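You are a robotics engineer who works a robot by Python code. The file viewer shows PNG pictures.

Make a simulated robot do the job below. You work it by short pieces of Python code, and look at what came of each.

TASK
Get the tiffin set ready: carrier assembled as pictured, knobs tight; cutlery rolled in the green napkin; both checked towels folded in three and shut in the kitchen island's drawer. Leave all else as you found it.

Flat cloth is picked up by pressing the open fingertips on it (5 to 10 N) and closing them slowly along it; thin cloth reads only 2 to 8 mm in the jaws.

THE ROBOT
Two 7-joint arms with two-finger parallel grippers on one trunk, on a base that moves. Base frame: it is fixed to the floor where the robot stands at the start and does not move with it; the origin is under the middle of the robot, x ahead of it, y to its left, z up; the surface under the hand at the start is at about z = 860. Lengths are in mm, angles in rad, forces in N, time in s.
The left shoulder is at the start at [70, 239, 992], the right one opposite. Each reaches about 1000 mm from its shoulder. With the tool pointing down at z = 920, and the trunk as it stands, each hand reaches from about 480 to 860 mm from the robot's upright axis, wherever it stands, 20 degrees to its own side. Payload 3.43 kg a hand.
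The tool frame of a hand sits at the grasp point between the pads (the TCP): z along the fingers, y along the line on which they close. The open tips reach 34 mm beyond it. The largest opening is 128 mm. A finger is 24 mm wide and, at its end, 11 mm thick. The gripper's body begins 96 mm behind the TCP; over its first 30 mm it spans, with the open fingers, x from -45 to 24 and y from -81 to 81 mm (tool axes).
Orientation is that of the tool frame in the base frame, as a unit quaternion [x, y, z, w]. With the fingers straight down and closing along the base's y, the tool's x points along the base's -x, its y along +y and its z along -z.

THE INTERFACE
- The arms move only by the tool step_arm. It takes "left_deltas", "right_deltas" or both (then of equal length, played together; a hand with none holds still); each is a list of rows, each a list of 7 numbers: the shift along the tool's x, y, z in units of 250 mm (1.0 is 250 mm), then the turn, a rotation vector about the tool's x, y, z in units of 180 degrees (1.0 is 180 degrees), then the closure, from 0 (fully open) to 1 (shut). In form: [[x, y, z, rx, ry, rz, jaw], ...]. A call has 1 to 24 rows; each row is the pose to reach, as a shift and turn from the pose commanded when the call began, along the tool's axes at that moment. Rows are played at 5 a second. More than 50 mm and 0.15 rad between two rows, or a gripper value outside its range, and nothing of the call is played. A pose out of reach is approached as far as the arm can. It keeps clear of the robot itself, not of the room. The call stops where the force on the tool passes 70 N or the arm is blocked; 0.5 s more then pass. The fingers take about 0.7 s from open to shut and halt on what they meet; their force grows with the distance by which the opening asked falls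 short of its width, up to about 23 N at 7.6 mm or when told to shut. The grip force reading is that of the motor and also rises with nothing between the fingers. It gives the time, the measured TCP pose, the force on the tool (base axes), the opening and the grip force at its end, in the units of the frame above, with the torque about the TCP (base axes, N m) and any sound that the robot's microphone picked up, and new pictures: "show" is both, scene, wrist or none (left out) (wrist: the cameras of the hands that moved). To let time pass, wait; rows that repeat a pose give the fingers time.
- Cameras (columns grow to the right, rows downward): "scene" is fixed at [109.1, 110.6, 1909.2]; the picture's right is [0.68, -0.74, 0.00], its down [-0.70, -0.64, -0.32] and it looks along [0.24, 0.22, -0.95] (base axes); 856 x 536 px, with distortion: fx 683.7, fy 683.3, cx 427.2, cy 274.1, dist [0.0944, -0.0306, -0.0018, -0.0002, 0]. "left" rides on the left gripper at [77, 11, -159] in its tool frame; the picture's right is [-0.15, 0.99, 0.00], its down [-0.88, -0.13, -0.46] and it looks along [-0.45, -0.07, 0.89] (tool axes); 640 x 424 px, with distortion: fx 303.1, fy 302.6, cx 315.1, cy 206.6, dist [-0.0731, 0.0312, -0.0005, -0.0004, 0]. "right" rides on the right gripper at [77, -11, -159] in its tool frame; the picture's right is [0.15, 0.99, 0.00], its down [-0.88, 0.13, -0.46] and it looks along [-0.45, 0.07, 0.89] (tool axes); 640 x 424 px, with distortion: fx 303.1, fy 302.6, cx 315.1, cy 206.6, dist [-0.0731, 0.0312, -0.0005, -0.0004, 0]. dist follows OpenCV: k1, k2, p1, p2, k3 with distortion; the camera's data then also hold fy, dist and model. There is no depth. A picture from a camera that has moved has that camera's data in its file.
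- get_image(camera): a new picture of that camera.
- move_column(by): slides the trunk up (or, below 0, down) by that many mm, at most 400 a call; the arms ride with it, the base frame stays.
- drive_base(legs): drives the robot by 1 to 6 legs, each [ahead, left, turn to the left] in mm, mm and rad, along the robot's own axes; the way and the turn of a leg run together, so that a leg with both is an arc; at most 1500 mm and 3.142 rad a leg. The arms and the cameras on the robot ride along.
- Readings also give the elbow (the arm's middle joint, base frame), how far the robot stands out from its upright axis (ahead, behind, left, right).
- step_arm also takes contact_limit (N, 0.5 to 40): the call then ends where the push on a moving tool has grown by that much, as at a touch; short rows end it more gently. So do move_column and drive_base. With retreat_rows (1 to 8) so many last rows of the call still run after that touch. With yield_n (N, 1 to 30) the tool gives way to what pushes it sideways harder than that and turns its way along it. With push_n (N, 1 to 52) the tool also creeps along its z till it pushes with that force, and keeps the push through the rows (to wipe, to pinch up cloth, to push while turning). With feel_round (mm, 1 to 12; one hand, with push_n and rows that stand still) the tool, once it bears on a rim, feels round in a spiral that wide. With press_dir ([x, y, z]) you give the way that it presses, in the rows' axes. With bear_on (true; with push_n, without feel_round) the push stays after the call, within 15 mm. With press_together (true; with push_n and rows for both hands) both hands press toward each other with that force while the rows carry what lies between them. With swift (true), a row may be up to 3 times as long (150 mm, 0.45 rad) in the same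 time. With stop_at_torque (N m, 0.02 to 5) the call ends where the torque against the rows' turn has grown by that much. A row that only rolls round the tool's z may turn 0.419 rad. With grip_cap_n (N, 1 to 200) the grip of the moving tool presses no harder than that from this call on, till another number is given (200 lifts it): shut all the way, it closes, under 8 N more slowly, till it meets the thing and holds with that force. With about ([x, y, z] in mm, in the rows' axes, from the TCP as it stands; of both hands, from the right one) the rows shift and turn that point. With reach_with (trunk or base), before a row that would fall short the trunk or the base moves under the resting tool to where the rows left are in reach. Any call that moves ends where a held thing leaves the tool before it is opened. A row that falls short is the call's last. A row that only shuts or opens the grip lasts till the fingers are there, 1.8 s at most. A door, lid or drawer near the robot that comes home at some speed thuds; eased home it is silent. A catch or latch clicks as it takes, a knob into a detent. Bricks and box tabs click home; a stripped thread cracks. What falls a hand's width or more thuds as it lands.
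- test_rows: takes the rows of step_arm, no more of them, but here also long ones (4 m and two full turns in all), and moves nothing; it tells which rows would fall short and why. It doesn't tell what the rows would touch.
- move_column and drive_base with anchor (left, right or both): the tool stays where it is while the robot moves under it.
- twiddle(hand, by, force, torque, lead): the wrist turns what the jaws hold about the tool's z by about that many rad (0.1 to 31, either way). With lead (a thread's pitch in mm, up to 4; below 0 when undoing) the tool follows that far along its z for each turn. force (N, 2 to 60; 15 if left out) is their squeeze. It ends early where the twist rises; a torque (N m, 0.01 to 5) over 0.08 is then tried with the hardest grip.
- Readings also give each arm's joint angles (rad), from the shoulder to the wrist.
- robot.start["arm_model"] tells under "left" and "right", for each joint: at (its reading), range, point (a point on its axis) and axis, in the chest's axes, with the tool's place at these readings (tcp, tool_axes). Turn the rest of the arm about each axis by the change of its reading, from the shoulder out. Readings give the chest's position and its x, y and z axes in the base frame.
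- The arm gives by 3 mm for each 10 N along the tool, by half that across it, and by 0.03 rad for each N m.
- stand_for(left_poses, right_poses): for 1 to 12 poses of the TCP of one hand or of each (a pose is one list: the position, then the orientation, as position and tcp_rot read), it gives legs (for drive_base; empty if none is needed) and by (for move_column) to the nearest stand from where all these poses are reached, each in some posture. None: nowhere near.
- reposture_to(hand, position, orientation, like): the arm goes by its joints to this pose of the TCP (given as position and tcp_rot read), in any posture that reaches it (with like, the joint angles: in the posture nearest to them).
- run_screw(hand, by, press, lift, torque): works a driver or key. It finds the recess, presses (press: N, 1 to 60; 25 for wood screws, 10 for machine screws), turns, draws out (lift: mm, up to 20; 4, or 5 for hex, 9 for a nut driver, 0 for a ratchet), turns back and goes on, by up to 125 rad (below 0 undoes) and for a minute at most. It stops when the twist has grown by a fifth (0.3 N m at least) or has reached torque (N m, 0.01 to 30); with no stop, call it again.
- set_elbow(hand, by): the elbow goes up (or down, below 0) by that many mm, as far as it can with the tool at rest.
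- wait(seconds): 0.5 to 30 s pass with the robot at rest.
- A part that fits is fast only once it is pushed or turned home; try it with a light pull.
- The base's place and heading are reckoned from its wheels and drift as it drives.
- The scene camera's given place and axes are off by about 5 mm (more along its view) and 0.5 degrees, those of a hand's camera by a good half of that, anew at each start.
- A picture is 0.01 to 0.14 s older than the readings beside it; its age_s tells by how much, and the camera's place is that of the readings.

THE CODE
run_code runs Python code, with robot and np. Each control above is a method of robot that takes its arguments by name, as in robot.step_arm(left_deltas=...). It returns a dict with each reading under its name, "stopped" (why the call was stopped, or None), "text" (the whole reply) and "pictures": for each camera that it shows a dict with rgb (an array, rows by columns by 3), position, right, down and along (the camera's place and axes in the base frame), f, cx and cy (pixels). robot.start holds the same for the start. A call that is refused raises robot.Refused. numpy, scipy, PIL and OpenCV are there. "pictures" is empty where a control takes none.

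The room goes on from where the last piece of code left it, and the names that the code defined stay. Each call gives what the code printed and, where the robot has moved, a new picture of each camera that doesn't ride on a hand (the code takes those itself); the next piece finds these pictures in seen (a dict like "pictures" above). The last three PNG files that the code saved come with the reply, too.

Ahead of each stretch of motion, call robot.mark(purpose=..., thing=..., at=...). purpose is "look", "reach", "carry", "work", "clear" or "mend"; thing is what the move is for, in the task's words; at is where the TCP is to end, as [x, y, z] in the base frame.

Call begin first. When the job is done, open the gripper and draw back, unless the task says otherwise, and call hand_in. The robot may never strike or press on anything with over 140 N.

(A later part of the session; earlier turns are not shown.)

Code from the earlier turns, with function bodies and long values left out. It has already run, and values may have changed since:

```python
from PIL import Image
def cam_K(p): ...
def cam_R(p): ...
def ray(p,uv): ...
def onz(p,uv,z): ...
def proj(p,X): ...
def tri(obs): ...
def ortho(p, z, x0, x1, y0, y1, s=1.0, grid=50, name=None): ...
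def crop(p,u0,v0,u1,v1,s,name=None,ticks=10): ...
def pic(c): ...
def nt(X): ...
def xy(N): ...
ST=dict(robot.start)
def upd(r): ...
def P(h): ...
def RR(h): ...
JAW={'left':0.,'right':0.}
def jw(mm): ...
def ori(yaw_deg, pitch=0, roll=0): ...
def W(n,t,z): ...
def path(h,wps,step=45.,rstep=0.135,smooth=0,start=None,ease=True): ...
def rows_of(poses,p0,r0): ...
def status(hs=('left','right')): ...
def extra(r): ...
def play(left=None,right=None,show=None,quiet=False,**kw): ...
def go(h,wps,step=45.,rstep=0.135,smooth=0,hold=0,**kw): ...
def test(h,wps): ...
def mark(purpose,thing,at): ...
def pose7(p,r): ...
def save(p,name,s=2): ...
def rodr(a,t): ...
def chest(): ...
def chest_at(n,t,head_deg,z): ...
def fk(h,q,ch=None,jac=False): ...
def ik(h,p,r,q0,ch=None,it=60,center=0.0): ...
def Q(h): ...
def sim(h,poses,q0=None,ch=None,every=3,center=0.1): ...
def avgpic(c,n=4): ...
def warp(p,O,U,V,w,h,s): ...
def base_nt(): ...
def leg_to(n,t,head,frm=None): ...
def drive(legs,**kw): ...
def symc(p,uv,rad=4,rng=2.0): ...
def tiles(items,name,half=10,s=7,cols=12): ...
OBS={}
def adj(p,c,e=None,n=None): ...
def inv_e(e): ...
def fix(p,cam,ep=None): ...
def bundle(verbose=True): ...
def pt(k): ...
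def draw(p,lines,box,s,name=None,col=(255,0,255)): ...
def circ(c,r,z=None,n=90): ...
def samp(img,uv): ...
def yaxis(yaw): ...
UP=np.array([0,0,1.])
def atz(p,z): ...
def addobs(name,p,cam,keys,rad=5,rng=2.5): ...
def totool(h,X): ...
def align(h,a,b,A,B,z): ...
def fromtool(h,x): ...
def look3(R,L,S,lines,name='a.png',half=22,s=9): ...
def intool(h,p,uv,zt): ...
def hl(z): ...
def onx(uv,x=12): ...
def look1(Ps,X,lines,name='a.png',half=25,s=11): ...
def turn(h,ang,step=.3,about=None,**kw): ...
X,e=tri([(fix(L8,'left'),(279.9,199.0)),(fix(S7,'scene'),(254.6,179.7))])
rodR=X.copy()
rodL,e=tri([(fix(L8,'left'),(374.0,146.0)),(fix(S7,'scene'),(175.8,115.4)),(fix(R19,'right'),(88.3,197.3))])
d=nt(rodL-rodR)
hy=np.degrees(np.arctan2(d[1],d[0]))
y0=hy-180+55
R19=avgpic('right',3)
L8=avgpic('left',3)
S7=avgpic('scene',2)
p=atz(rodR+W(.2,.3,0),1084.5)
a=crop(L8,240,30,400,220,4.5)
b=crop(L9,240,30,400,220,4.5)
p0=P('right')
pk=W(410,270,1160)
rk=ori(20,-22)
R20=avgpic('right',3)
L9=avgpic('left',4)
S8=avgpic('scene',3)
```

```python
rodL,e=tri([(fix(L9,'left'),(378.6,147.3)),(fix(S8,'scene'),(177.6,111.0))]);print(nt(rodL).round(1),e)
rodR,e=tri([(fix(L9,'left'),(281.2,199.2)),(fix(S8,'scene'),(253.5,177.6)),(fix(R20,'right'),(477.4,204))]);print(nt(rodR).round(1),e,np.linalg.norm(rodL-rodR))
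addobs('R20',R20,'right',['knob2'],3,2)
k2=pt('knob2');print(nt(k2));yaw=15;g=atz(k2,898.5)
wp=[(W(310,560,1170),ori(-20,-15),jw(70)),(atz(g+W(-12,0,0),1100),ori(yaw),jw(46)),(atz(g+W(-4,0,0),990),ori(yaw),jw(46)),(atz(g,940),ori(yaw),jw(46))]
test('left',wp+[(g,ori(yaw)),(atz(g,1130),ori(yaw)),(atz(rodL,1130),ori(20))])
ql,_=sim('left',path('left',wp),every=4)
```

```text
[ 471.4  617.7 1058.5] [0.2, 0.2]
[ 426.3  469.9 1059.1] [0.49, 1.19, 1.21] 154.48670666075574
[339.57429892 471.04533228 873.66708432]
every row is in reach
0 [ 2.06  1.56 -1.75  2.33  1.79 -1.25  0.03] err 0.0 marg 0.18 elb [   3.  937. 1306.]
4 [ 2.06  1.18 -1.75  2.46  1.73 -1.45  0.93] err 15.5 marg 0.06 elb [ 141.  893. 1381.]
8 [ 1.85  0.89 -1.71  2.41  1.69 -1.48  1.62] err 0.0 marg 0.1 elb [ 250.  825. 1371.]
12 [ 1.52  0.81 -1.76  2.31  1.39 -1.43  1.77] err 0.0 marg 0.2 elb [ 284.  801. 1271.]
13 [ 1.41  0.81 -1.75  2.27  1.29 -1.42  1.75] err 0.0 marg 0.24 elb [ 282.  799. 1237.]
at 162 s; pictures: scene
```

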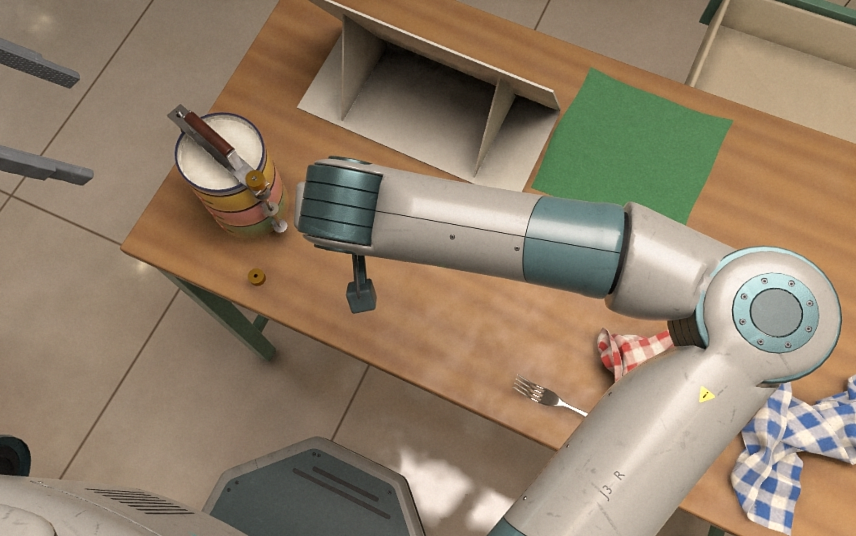

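```python
mark('reach','knob',g)
r=go('left',wp,step=35,smooth=1.5,hold=1)
L10=avgpic('left',4);F=fix(L10,'left');draw(F,[circ(k2,12.7),k2],(230,60,420,220),6,'b.png');R21=pic('right');save(R21,'a.png');status(('right',))
```

```text
>> left joints allow a turn about the tool's z of: [4.887, -1.222]
left nt [339.5 470.9 940.1] ypr [14.9  0.2  0.1] F [ 0.2 -0.2  0.4] T [0.03, 0.03, -0.01] open 45.0 grip 0.2 q [1.758, 0.703, -2.187, 2.286, 1.344, -1.11, 1.845] elb [ 309.  767. 1336.]
right nt [ 410.5  269.6 1159.5] ypr [ 20.3 -22.   -0. ] F [-1.7 -2.  -1.3] T [0.42, -0.24, 0.08] open 36.0 grip 0.0 q [1.784, 0.38, -1.527, 2.189, -1.726, 1.517, -1.667] elb [ 372.  -96. 1378.]
at 166 s; pictures: scene, b.png, a.png
```

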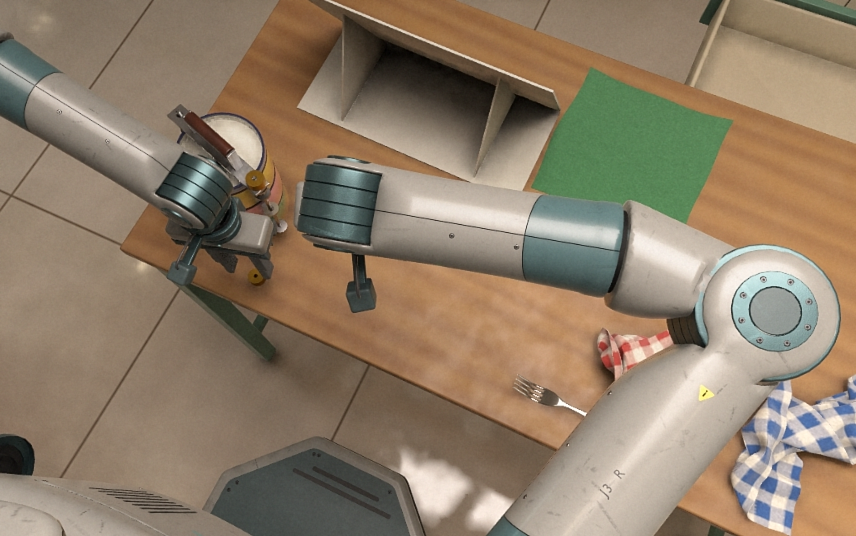

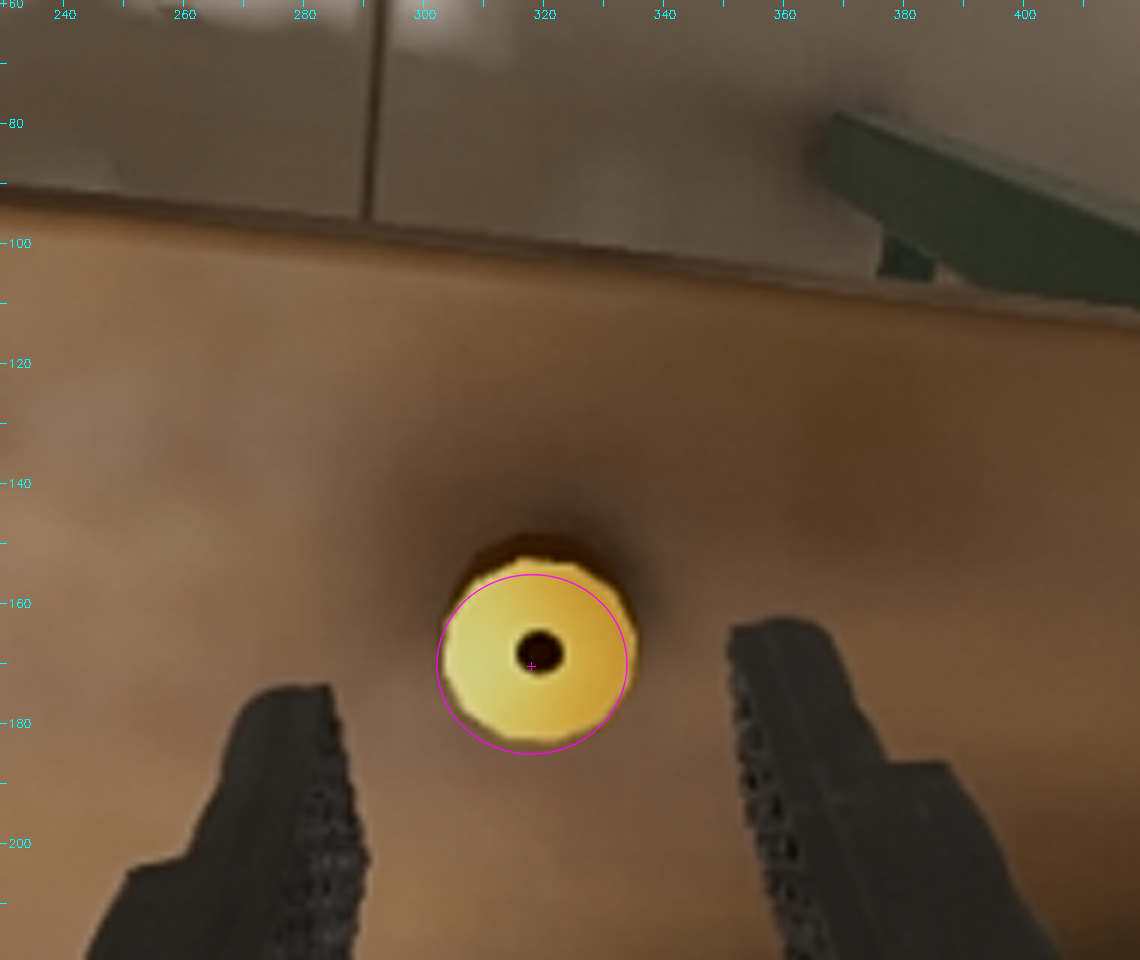

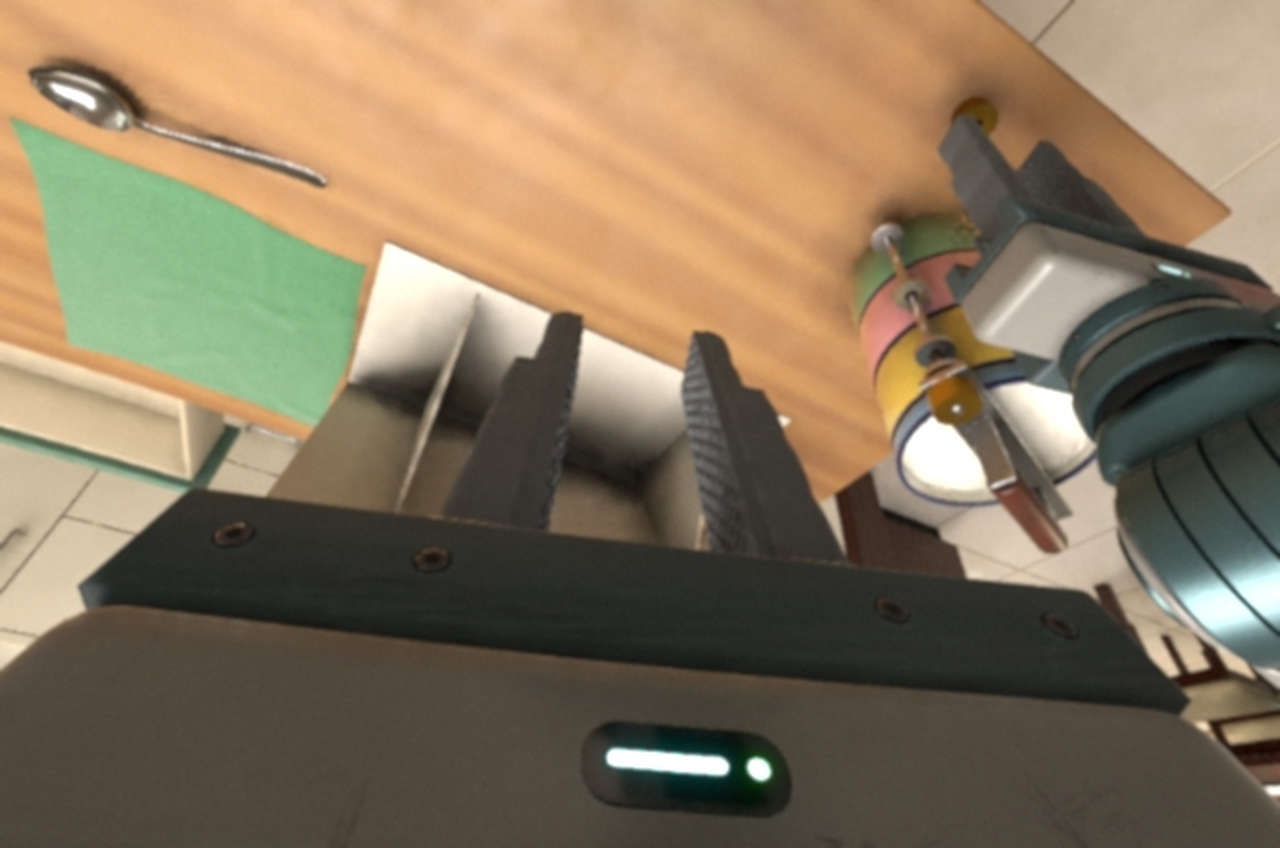

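```python
it=addobs('L10',L10,'left',['knob2'],6,3.5);print(OBS['L10','knob2'])
bundle(False)
k2=onz(fix(L10,'left'),OBS['L10','knob2'],873.5);print(nt(k2),nt(pt('knob2')))
g=atz(k2,898.5)
r=go('left',[(g,ori(yaw),jw(40))],step=10,contact_limit=8)
r=go('left',[(g,ori(yaw),1)],hold=1)
L11=avgpic('left',4);z18=P('left')[2]
a=symc(L11,proj(fix(L11,'left'),k2),6,3);k_t=intool('left',L11,a,z18-873.5);print(a,k_t)
rodL,e=tri([(fix(L9,'left'),(378.6,147.3)),(fix(S8,'scene'),(177.6,111.0))]);print(nt(rodL).round(1),e)
dz=z18-860
r0=ori(-20);p=atz(rodL,1058+dz+52)-r0.apply(k_t*[1,1,0])
mark('carry','knob',atz(p,1088))
r=go('left',[(atz(g+W(-6,0,0),980),None,1),(atz(g+W(-8,10,0),1100),None,1),(W(370,560,1165),ori(0),1),(atz(p,1165),r0,1),(p,r0,1)],step=35,smooth=1.2,hold=2)
L12=avgpic('left',5);R22=avgpic('right',3);S9=avgpic('scene',3);K=fromtool('left',k_t)
look1([(L12,'left'),(R22,'right'),(S9,'scene')],rodL+UP*25,[rodL,K,circ(K,13)],half=36,s=8);print(nt(K))
```

```text
[319.56650594 168.25594379]
rms px 0.35 [(('R1', 'c_napNR'), array([-1.1, -0.1])), (('S0', 'c_napNR'), array([-1.1, -0.1]))]
{'left': array([-3.2, -1.9, -6.8,  3. ,  0.7, -1.2]), 'right': array([-1.4,  2.7, -2.1,  4.1,  3.2,  1.2]), 'scene': array([ 4.2, -1. , -1.3,  1.2, -5.8,  0.5])} {0: array([0., 0., 0.]), 1: array([-0.7,  0.4, -3.3])} sd [0.8 1.  1.2 1.6 1.4 1.7 0.5 0.8 1.1 1.5 1.2 1.2 2.1 2.4 1.5 2.2 1.8 1.5
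 0.7 0.9 1.3]
[338.41848914 471.62637251 873.5       ] [339.30746408 471.02790654 873.84265231]
  >> left joints allow a turn about the tool's z of: [4.887, -1.222]
left nt [339.  471.5 898.1] ypr [15.2 -0.2  0.2] F [-0.4  0.2  1. ] T [-0.01, -0.09, -0.01] open 39.0 grip 0.1 q [1.642, 0.696, -2.185, 2.244, 1.229, -1.105, 1.876] elb [ 314.  766. 1299.]
  >> left joints allow a turn about the tool's z of: [4.887, -1.222]
left nt [338.1 471.8 898.6] ypr [14.8 -0.2 -0.3] F [ 0.2 -0.1  0.5] T [0.02, 0.02, -0.01] open 23.4 grip 22.7 q [1.642, 0.705, -2.183, 2.251, 1.223, -1.1, 1.866] elb [ 311.  769. 1298.]
[320.14916008 189.45025601] [ 0.14411888  0.559119   25.1       ]
[ 471.1  617.4 1059.3] [0.17, 0.17]
  >> left joints allow a turn about the tool's z of: [3.491, -2.618]
left nt [ 471.5  618.1 1148.8] ypr [-19.7   0.2  -0.1] F [-0.2 -0.  -0.4] T [0.01, -0.04, -0.01] open 23.4 grip 23.0 q [2.04, 0.955, -1.965, 1.85, 1.824, -1.496, 0.483] elb [ 215.  842. 1405.]
[ 471.41323068  618.68509643 1123.69966642]
at 174 s; pictures: scene, a.png
```

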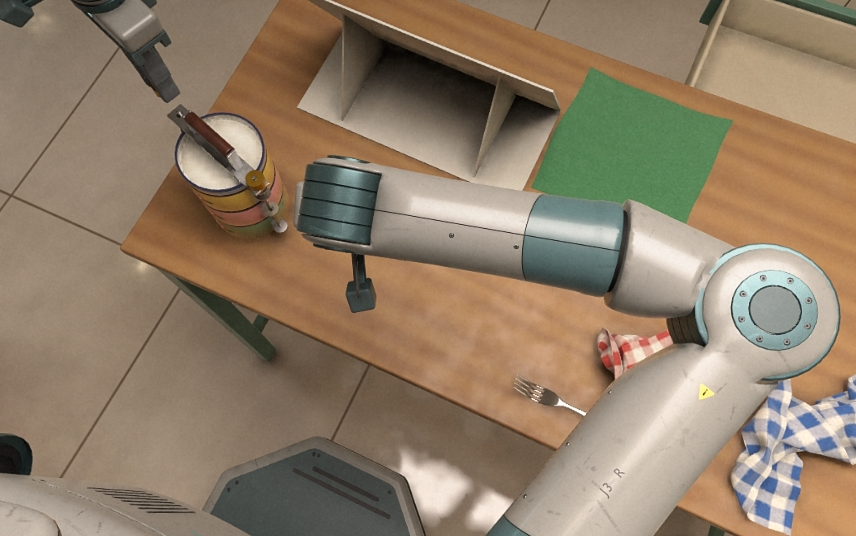

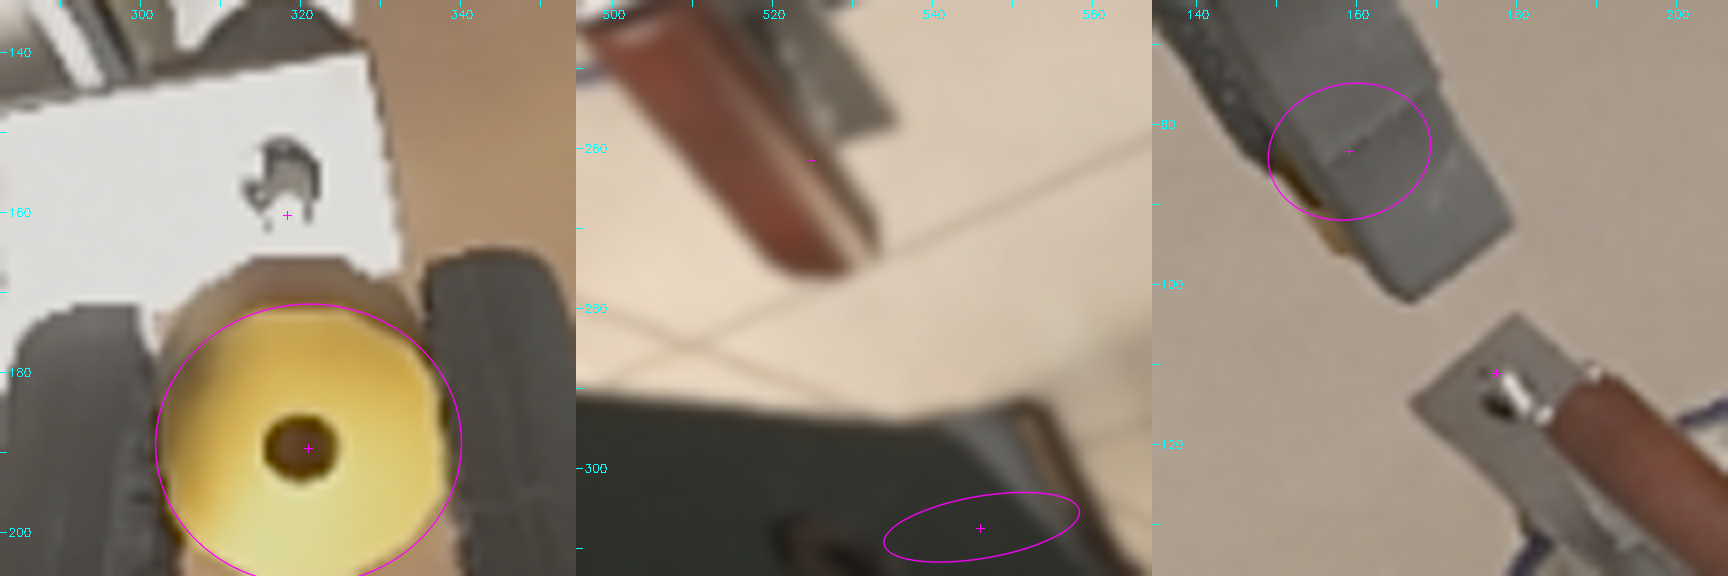

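```python
p0=P('left')+W(-.1,-.7,0)
r=go('left',[(atz(p0,1105),r0,1)],step=18,quiet=True)
r=go('left',[(atz(p0,1085),r0,1)],step=2.5,contact_limit=6)
L12=avgpic('left',4);R22=avgpic('right',3);S9=avgpic('scene',3);K=fromtool('left',k_t)
look1([(L12,'left'),(R22,'right'),(S9,'scene')],rodL,[rodL,K],half=30,s=9);print(nt(K))
```

```text
>> left joints allow a turn about the tool's z of: [3.491, -2.443]
  >> left joints allow a turn about the tool's z of: [3.491, -2.443] | stopped in row 9 (left hand): the force on the tool changed by as much as was asked; the commanded pose now lies on the row's line, as far along as the tool got
STOPPED stopped in row 9 (left hand): the force on the tool changed by as much as was asked; the commanded pose now lies on the row's line, as far along as the tool got
left nt [ 471.2  617.6 1087.1] ypr [-20.2   0.1  -0. ] F [0.4 1.9 1.7] T [0.08, -0.04, -0.02] open 23.4 grip 22.7 q [1.953, 0.958, -2.009, 1.88, 1.738, -1.393, 0.499] elb [ 223.  844. 1380.]
[ 471.20325962  618.17537022 1062.00031482]
at 178 s; pictures: scene, a.png
```

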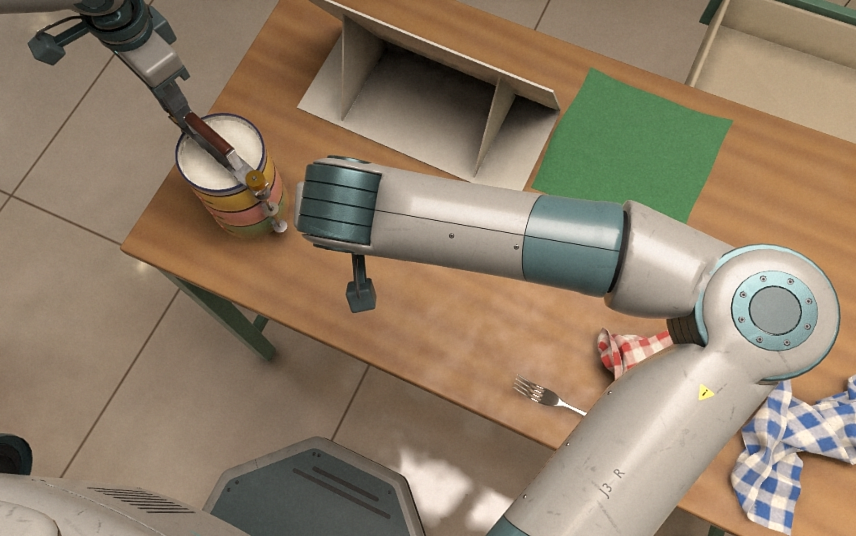

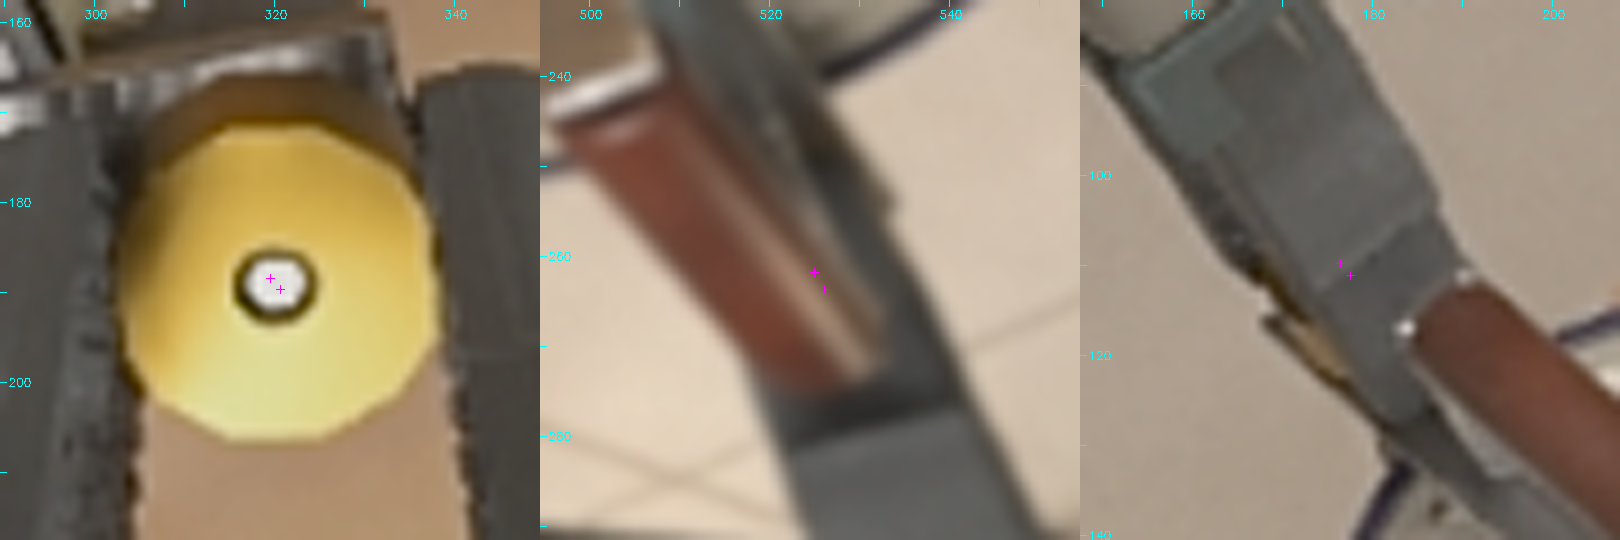

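```python
mark('work','knob',P('left')-UP*3)
r=turn('left',3.0,.22,push_n=5,stop_at_torque=0.15)
L12=avgpic('left',3);R22=avgpic('right',3);S9=avgpic('scene',2);K=fromtool('left',k_t)
look1([(L12,'left'),(R22,'right'),(S9,'scene')],rodL,[rodL,K],half=30,s=9);print(nt(K))
```

```text
>> left joints allow a turn about the tool's z of: [0.524, -5.411]
left nt [ 471.   617.4 1086.6] ypr [ 1.684e+02  1.000e-01 -1.000e-01] F [0.2 3.1 6.1] T [0.09, -0.01, 0.03] open 23.4 grip 23.1 q [1.768, 0.991, -1.751, 1.881, 1.663, -1.522, -2.473] elb [ 224.  851. 1338.]
[ 471.1271973   616.88374848 1061.49934778]
at 181 s; pictures: scene, a.png
```

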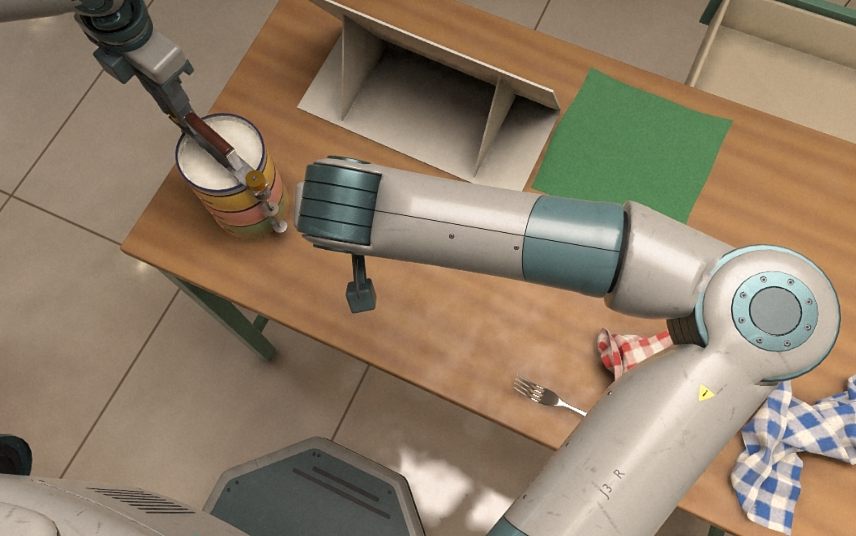

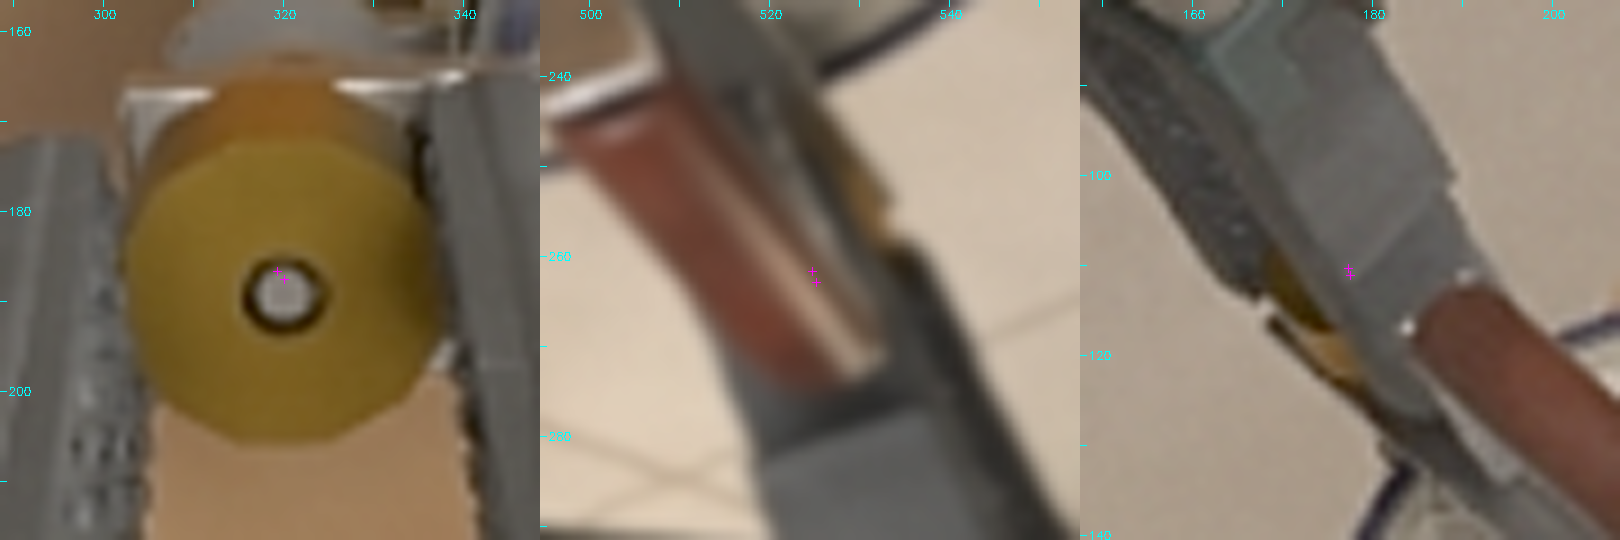

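```python
def stroke(h,p,y0,ang,tq,opn=31.5,step=.3):
    p0,r0=P(h),RR(h);r1=ori(y0)
    back=(r0.inv()*r1).as_rotvec()
    if back[2]>0.3: back=back*(1-2*np.pi/np.linalg.norm(back))
    n=max(1,int(np.ceil(abs(back[2])/.40)));d=r0.inv().apply(p-p0)/250
    rows=[[0,0,0,0,0,0,jw(opn)]]+[[*(d*min(1,(i+1)/2)),*(back*(i+1)/n/np.pi),jw(opn)] for i in range(n)]
    rows+=[rows[-1][:6]+[1.]]
    r=upd(robot.step_arm(**{h+'_deltas':[list(map(float,x)) for x in rows]}));JAW[h]=1.
    if r['stopped']: print('back stopped',r['stopped']);status((h,));return r
    print('gripped',ST[h+'_opening'],nt(P(h)).round(1),'F',nt(ST[h+'_wrist_force']).round(1))
    if ST[h+'_opening']<20: return dict(stopped='nothing')
    return turn(h,ang,step,stop_at_torque=tq)
pL=W(471.2,617.8,1086.3)
for k in range(3):
    r=stroke('left',pL,-24,2.88,0.15)
    if r['stopped'] or np.linalg.norm(ST['left_wrist_force'][:2])>5:break
L12=avgpic('left',3);R22=avgpic('right',3);S9=avgpic('scene',2)
look1([(L12,'left'),(R22,'right'),(S9,'scene')],rodL,[rodL],half=30,s=9)
```

```text
gripped 24.6 [ 471.4  617.7 1084.5] F [-1.4 -0.1  0.8]
  >> left joints allow a turn about the tool's z of: [0.524, -5.411]
left nt [ 471.3  617.6 1084. ] ypr [ 1.707e+02 -1.000e-01 -1.000e-01] F [ 1.6 -0.4 -0.3] T [0.01, 0.0, 0.01] open 24.6 grip 23.3 q [1.751, 0.993, -1.733, 1.881, 1.655, -1.532, -2.431] elb [ 225.  852. 1334.]
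gripped 25.0 [ 471.4  617.6 1086.8] F [0.1 0.3 1.6]
  >> left joints allow a turn about the tool's z of: [0.524, -5.411]
left nt [ 471.6  617.9 1086.4] ypr [ 1.71e+02 -2.00e-01  1.00e-01] F [ 0.3  1.7 -0.2] T [0.01, -0.06, -0.01] open 25.0 grip 23.2 q [1.758, 0.993, -1.737, 1.876, 1.663, -1.532, -2.431] elb [ 225.  852. 1336.]
gripped 23.5 [ 470.9  618.1 1086.4] F [0.1 0.2 0.4]
  >> left joints allow a turn about the tool's z of: [0.524, -5.411]
left nt [ 471.2  618.  1086. ] ypr [1.711e+02 1.000e-01 0.000e+00] F [1.1 0.1 0. ] T [0.01, -0.02, 0.01] open 23.5 grip 22.8 q [1.763, 0.995, -1.745, 1.883, 1.66, -1.524, -2.428] elb [ 224.  852. 1337.]
at 200 s; pictures: scene, a.png
```

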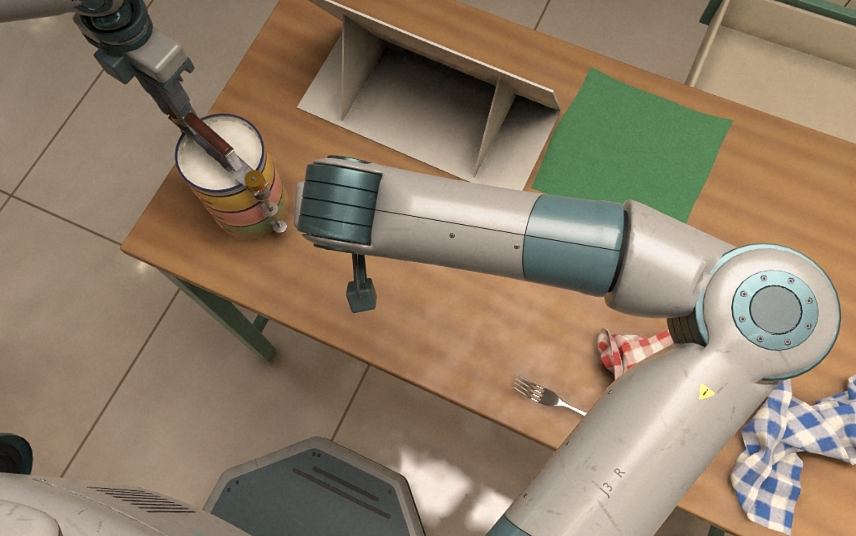

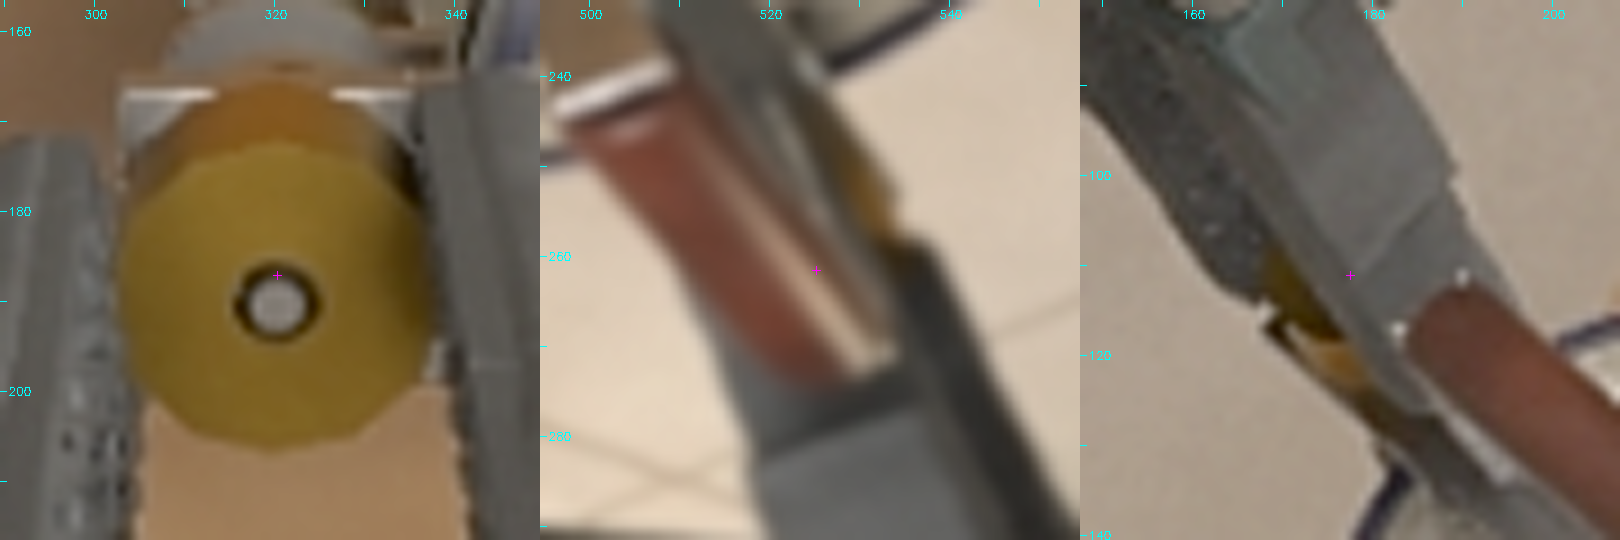

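```python
pL=W(471.3,617.9,1085.3)
for k in range(4):
    r=stroke('left',pL,-24,2.88,0.15,step=.25)
    if r['stopped'] or np.linalg.norm(ST['left_wrist_force'][:2])>5:break
L12=avgpic('left',3);R22=avgpic('right',3);S9=avgpic('scene',2)
look1([(L12,'left'),(R22,'right'),(S9,'scene')],rodL,[rodL],half=30,s=9)
```

```text
gripped 24.6 [ 470.7  618.1 1086.5] F [1.  0.5 0. ]
  >> left joints allow a turn about the tool's z of: [0.524, -5.411]
left nt [ 471.3  617.8 1086.2] ypr [171.   0.   0.] F [ 1.3  0.9 -0.2] T [0.06, -0.02, 0.09] open 24.6 grip 22.4 q [1.768, 0.993, -1.751, 1.881, 1.663, -1.522, -2.429] elb [ 224.  852. 1338.]
gripped 25.0 [ 471.   618.1 1085.7] F [0.1 1.6 0.1]
  >> left joints allow a turn about the tool's z of: [2.443, -3.491] | stopped in row 5 (left hand): the torque grew by the amount asked; the commanded pose is now the measured one
left nt [ 471.   618.5 1085.6] ypr [-77.5   0.1   0.1] F [1.  0.5 0.7] T [0.05, -0.01, -0.12] open 23.5 grip 23.8 q [1.782, 0.995, -1.773, 1.881, 1.669, -1.51, -0.487] elb [ 223.  853. 1341.]
at 211 s; pictures: scene, a.png
```

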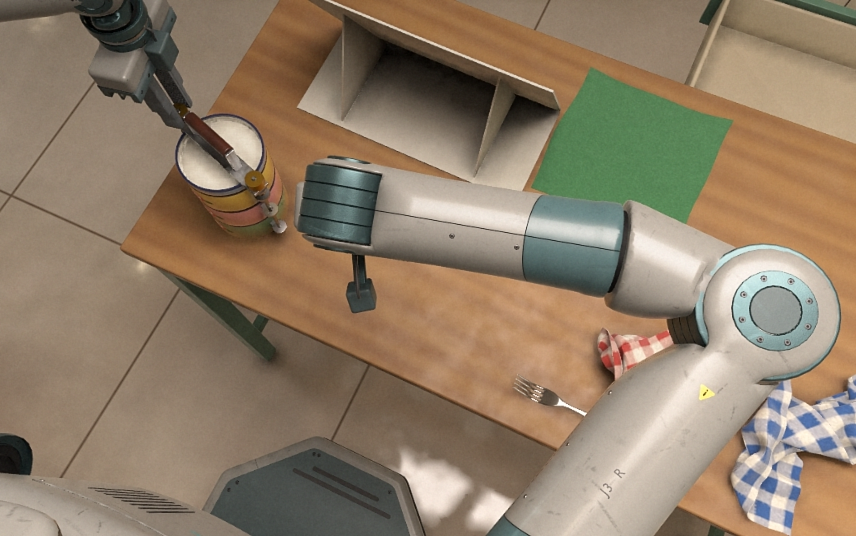

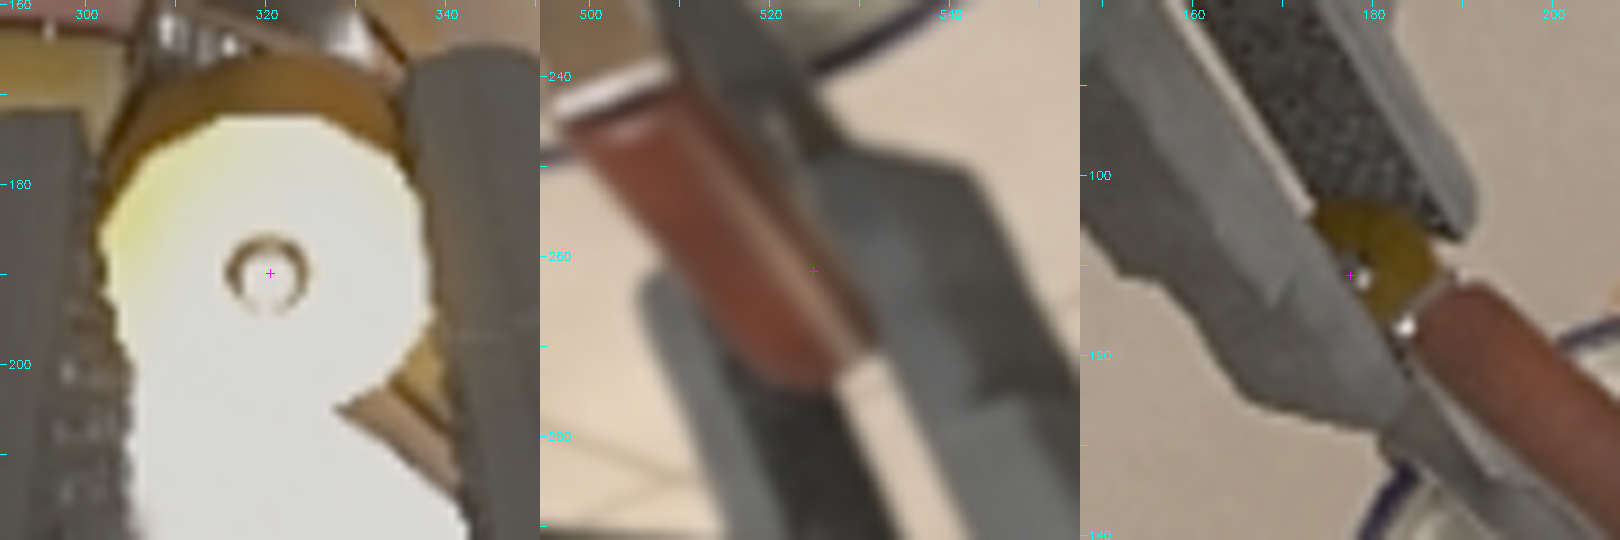

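```python
R23=R22
r=turn('left',1.2,.05,stop_at_torque=0.3)
R22=avgpic('right',3);S10=avgpic('scene',2)
a=crop(R23,410,80,580,300,4);b=crop(R22,410,80,580,300,4);Image.fromarray(np.hstack([a,b])).save('a.png')
```

```text
>> left joints allow a turn about the tool's z of: [1.222, -4.712]
left nt [ 471.8  618.5 1085.5] ypr [-145.4    0.2    0.2] F [ 2.  -0.4  0.4] T [-0.13, -0.16, 0.13] open 23.4 grip 23.5 q [1.756, 0.998, -1.738, 1.881, 1.656, -1.524, -1.669] elb [ 223.  853. 1336.]
at 218 s; pictures: scene, a.png
```

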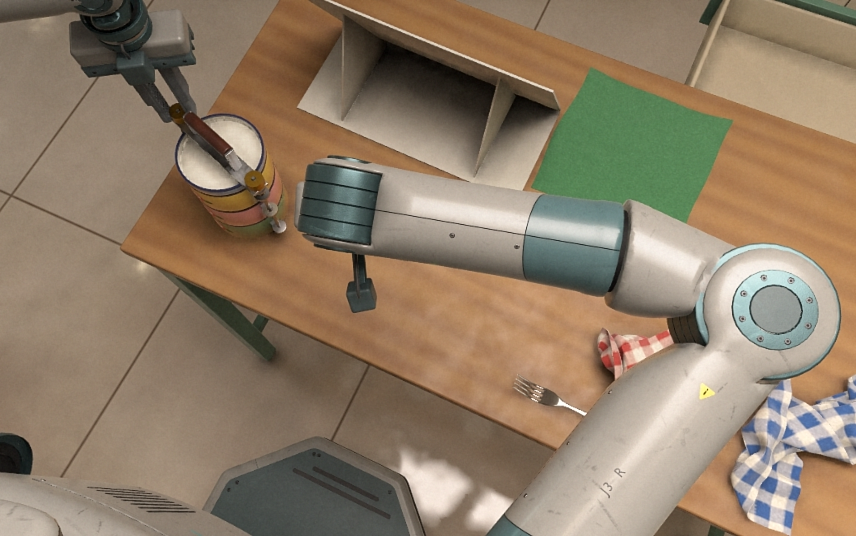

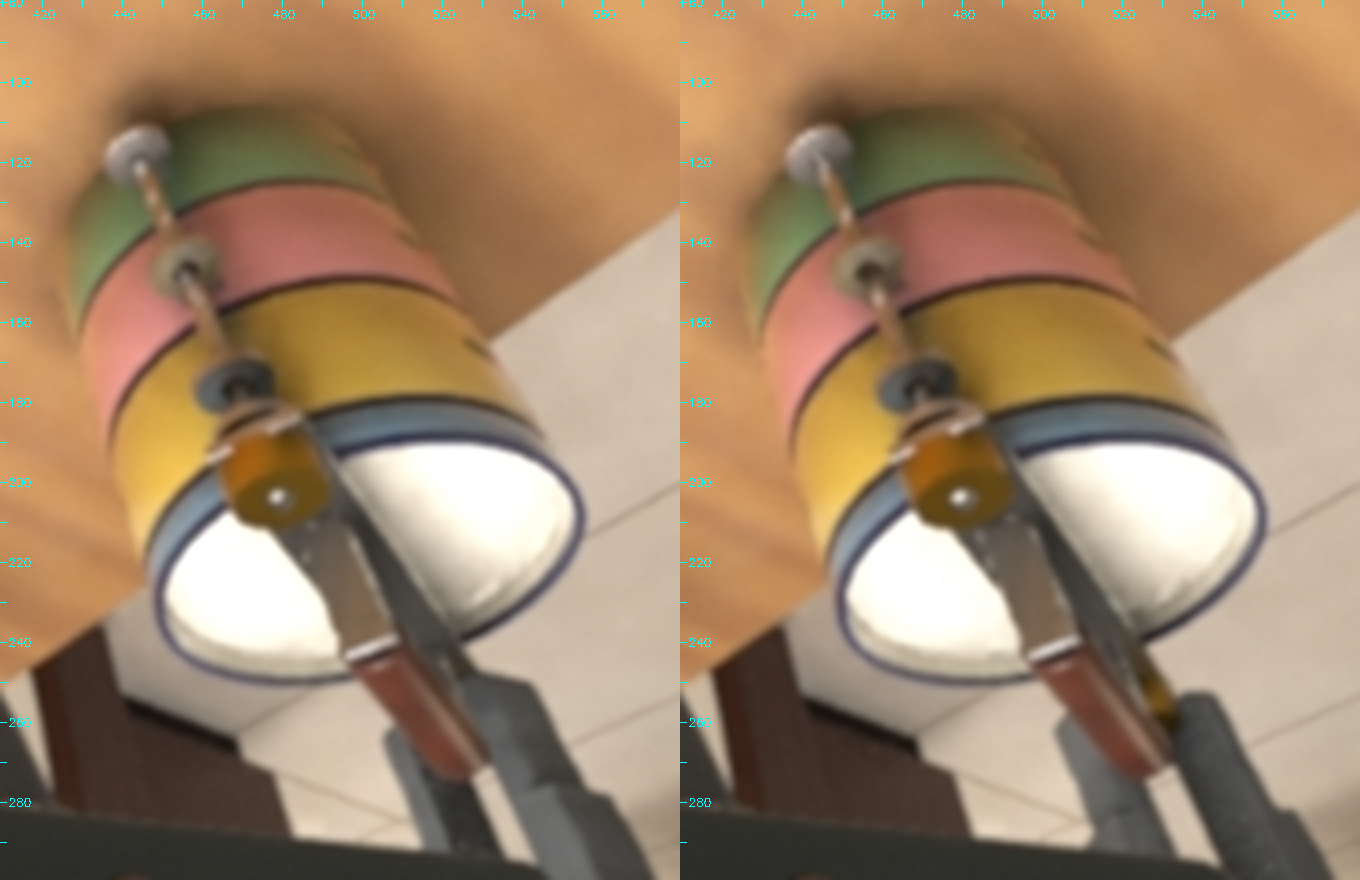

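```python
R23=R22
r=turn('left',0.7,.08,stop_at_torque=0.2)
if not r['stopped']:
    r=stroke('left',W(471.4,618.3,1085),-24,2.88,0.3,step=.125)
R22=avgpic('right',3);S10=avgpic('scene',2)
a=crop(R23,410,80,580,300,4);b=crop(R22,410,80,580,300,4);Image.fromarray(np.hstack([a,b])).save('a.png')
```

```text
>> left joints allow a turn about the tool's z of: [0.524, -5.411]
left nt [ 471.4  618.3 1085.4] ypr [174.6   0.3   0. ] F [ 1.9 -1.7 -0.2] T [0.09, -0.05, 0.15] open 23.4 grip 22.4 q [1.747, 0.998, -1.724, 1.885, 1.651, -1.531, -2.363] elb [ 223.  854. 1334.]
gripped 25.0 [ 471.3  618.3 1085.7] F [0.5 1.9 2.9]
  >> left joints allow a turn about the tool's z of: [0.524, -5.411]
left nt [ 470.9  617.5 1084.7] ypr [170.7  -0.3  -0. ] F [-1.8 -1.8  0.8] T [0.06, 0.03, 0.18] open 23.4 grip 22.9 q [1.747, 0.991, -1.73, 1.873, 1.662, -1.536, -2.438] elb [ 226.  852. 1334.]
at 231 s; pictures: scene, a.png
```

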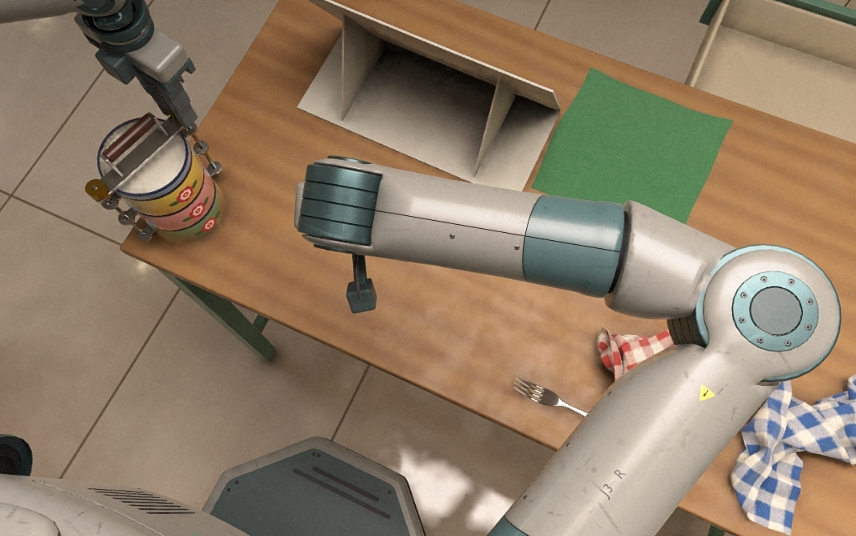

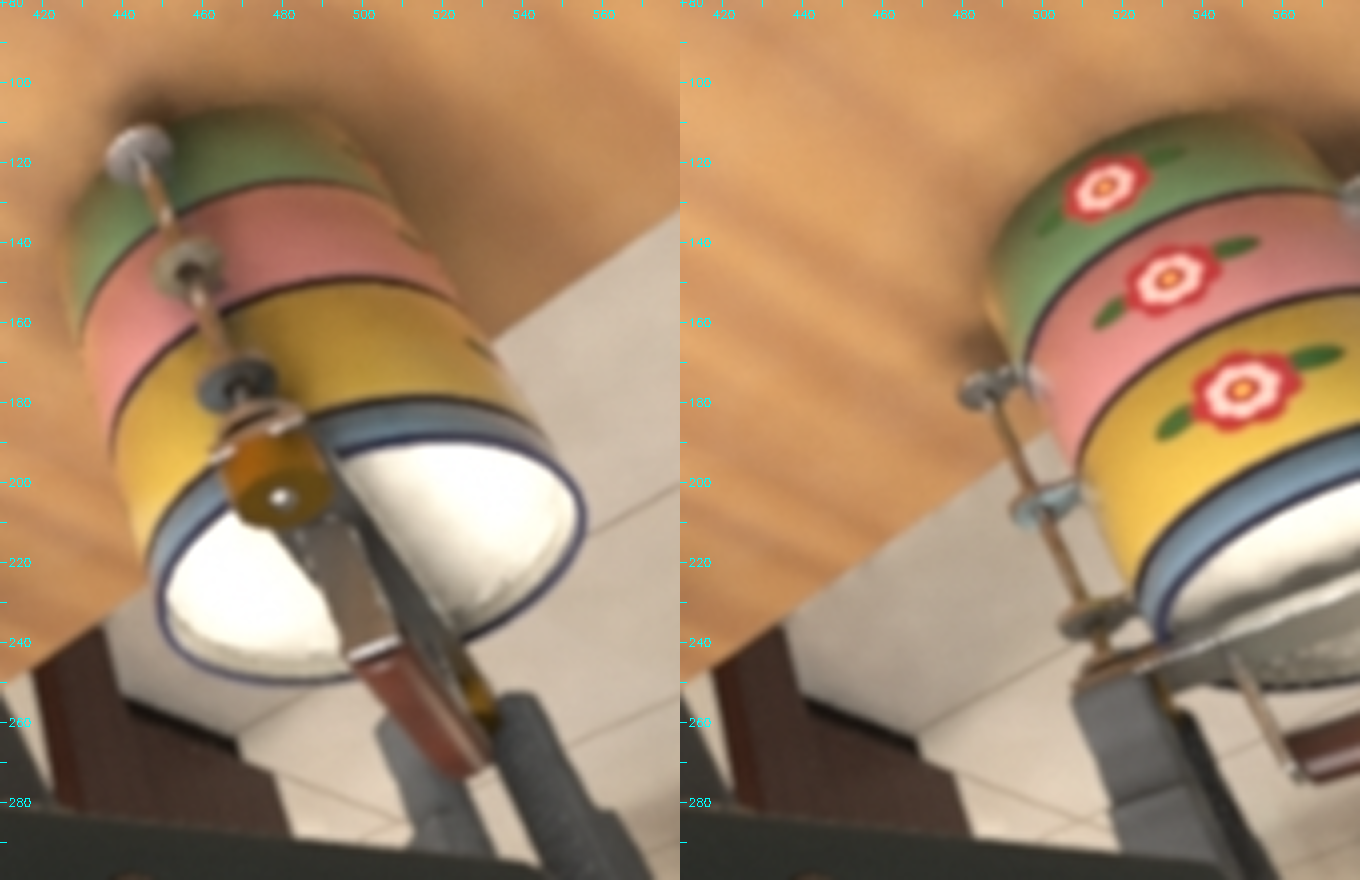

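```python
FS=fix(S10,'scene');a=symc(S10,(96.5,189),4,2.5);nearK=onz(FS,a,1059);farK=atz(P('left'),1059)
print(a,nt(nearK).round(1),np.linalg.norm(nearK-farK));d=nt(farK-nearK);hy=np.degrees(np.arctan2(d[1],d[0]));cc=(nearK+farK)/2;print(hy,nt(cc))
draw(FS,[circ(cc,61,860),circ(cc,61,1039),nearK],(70,80,250,280),5,'a.png');save(R22,'b.png')
```

```text
[ 95.6 187.8] [ 322.4  653.2 1059. ] 152.83522126475074
-13.53447179407038 [ 396.64628791  635.33913068 1059.        ]
at 231 s; pictures: a.png, b.png
```

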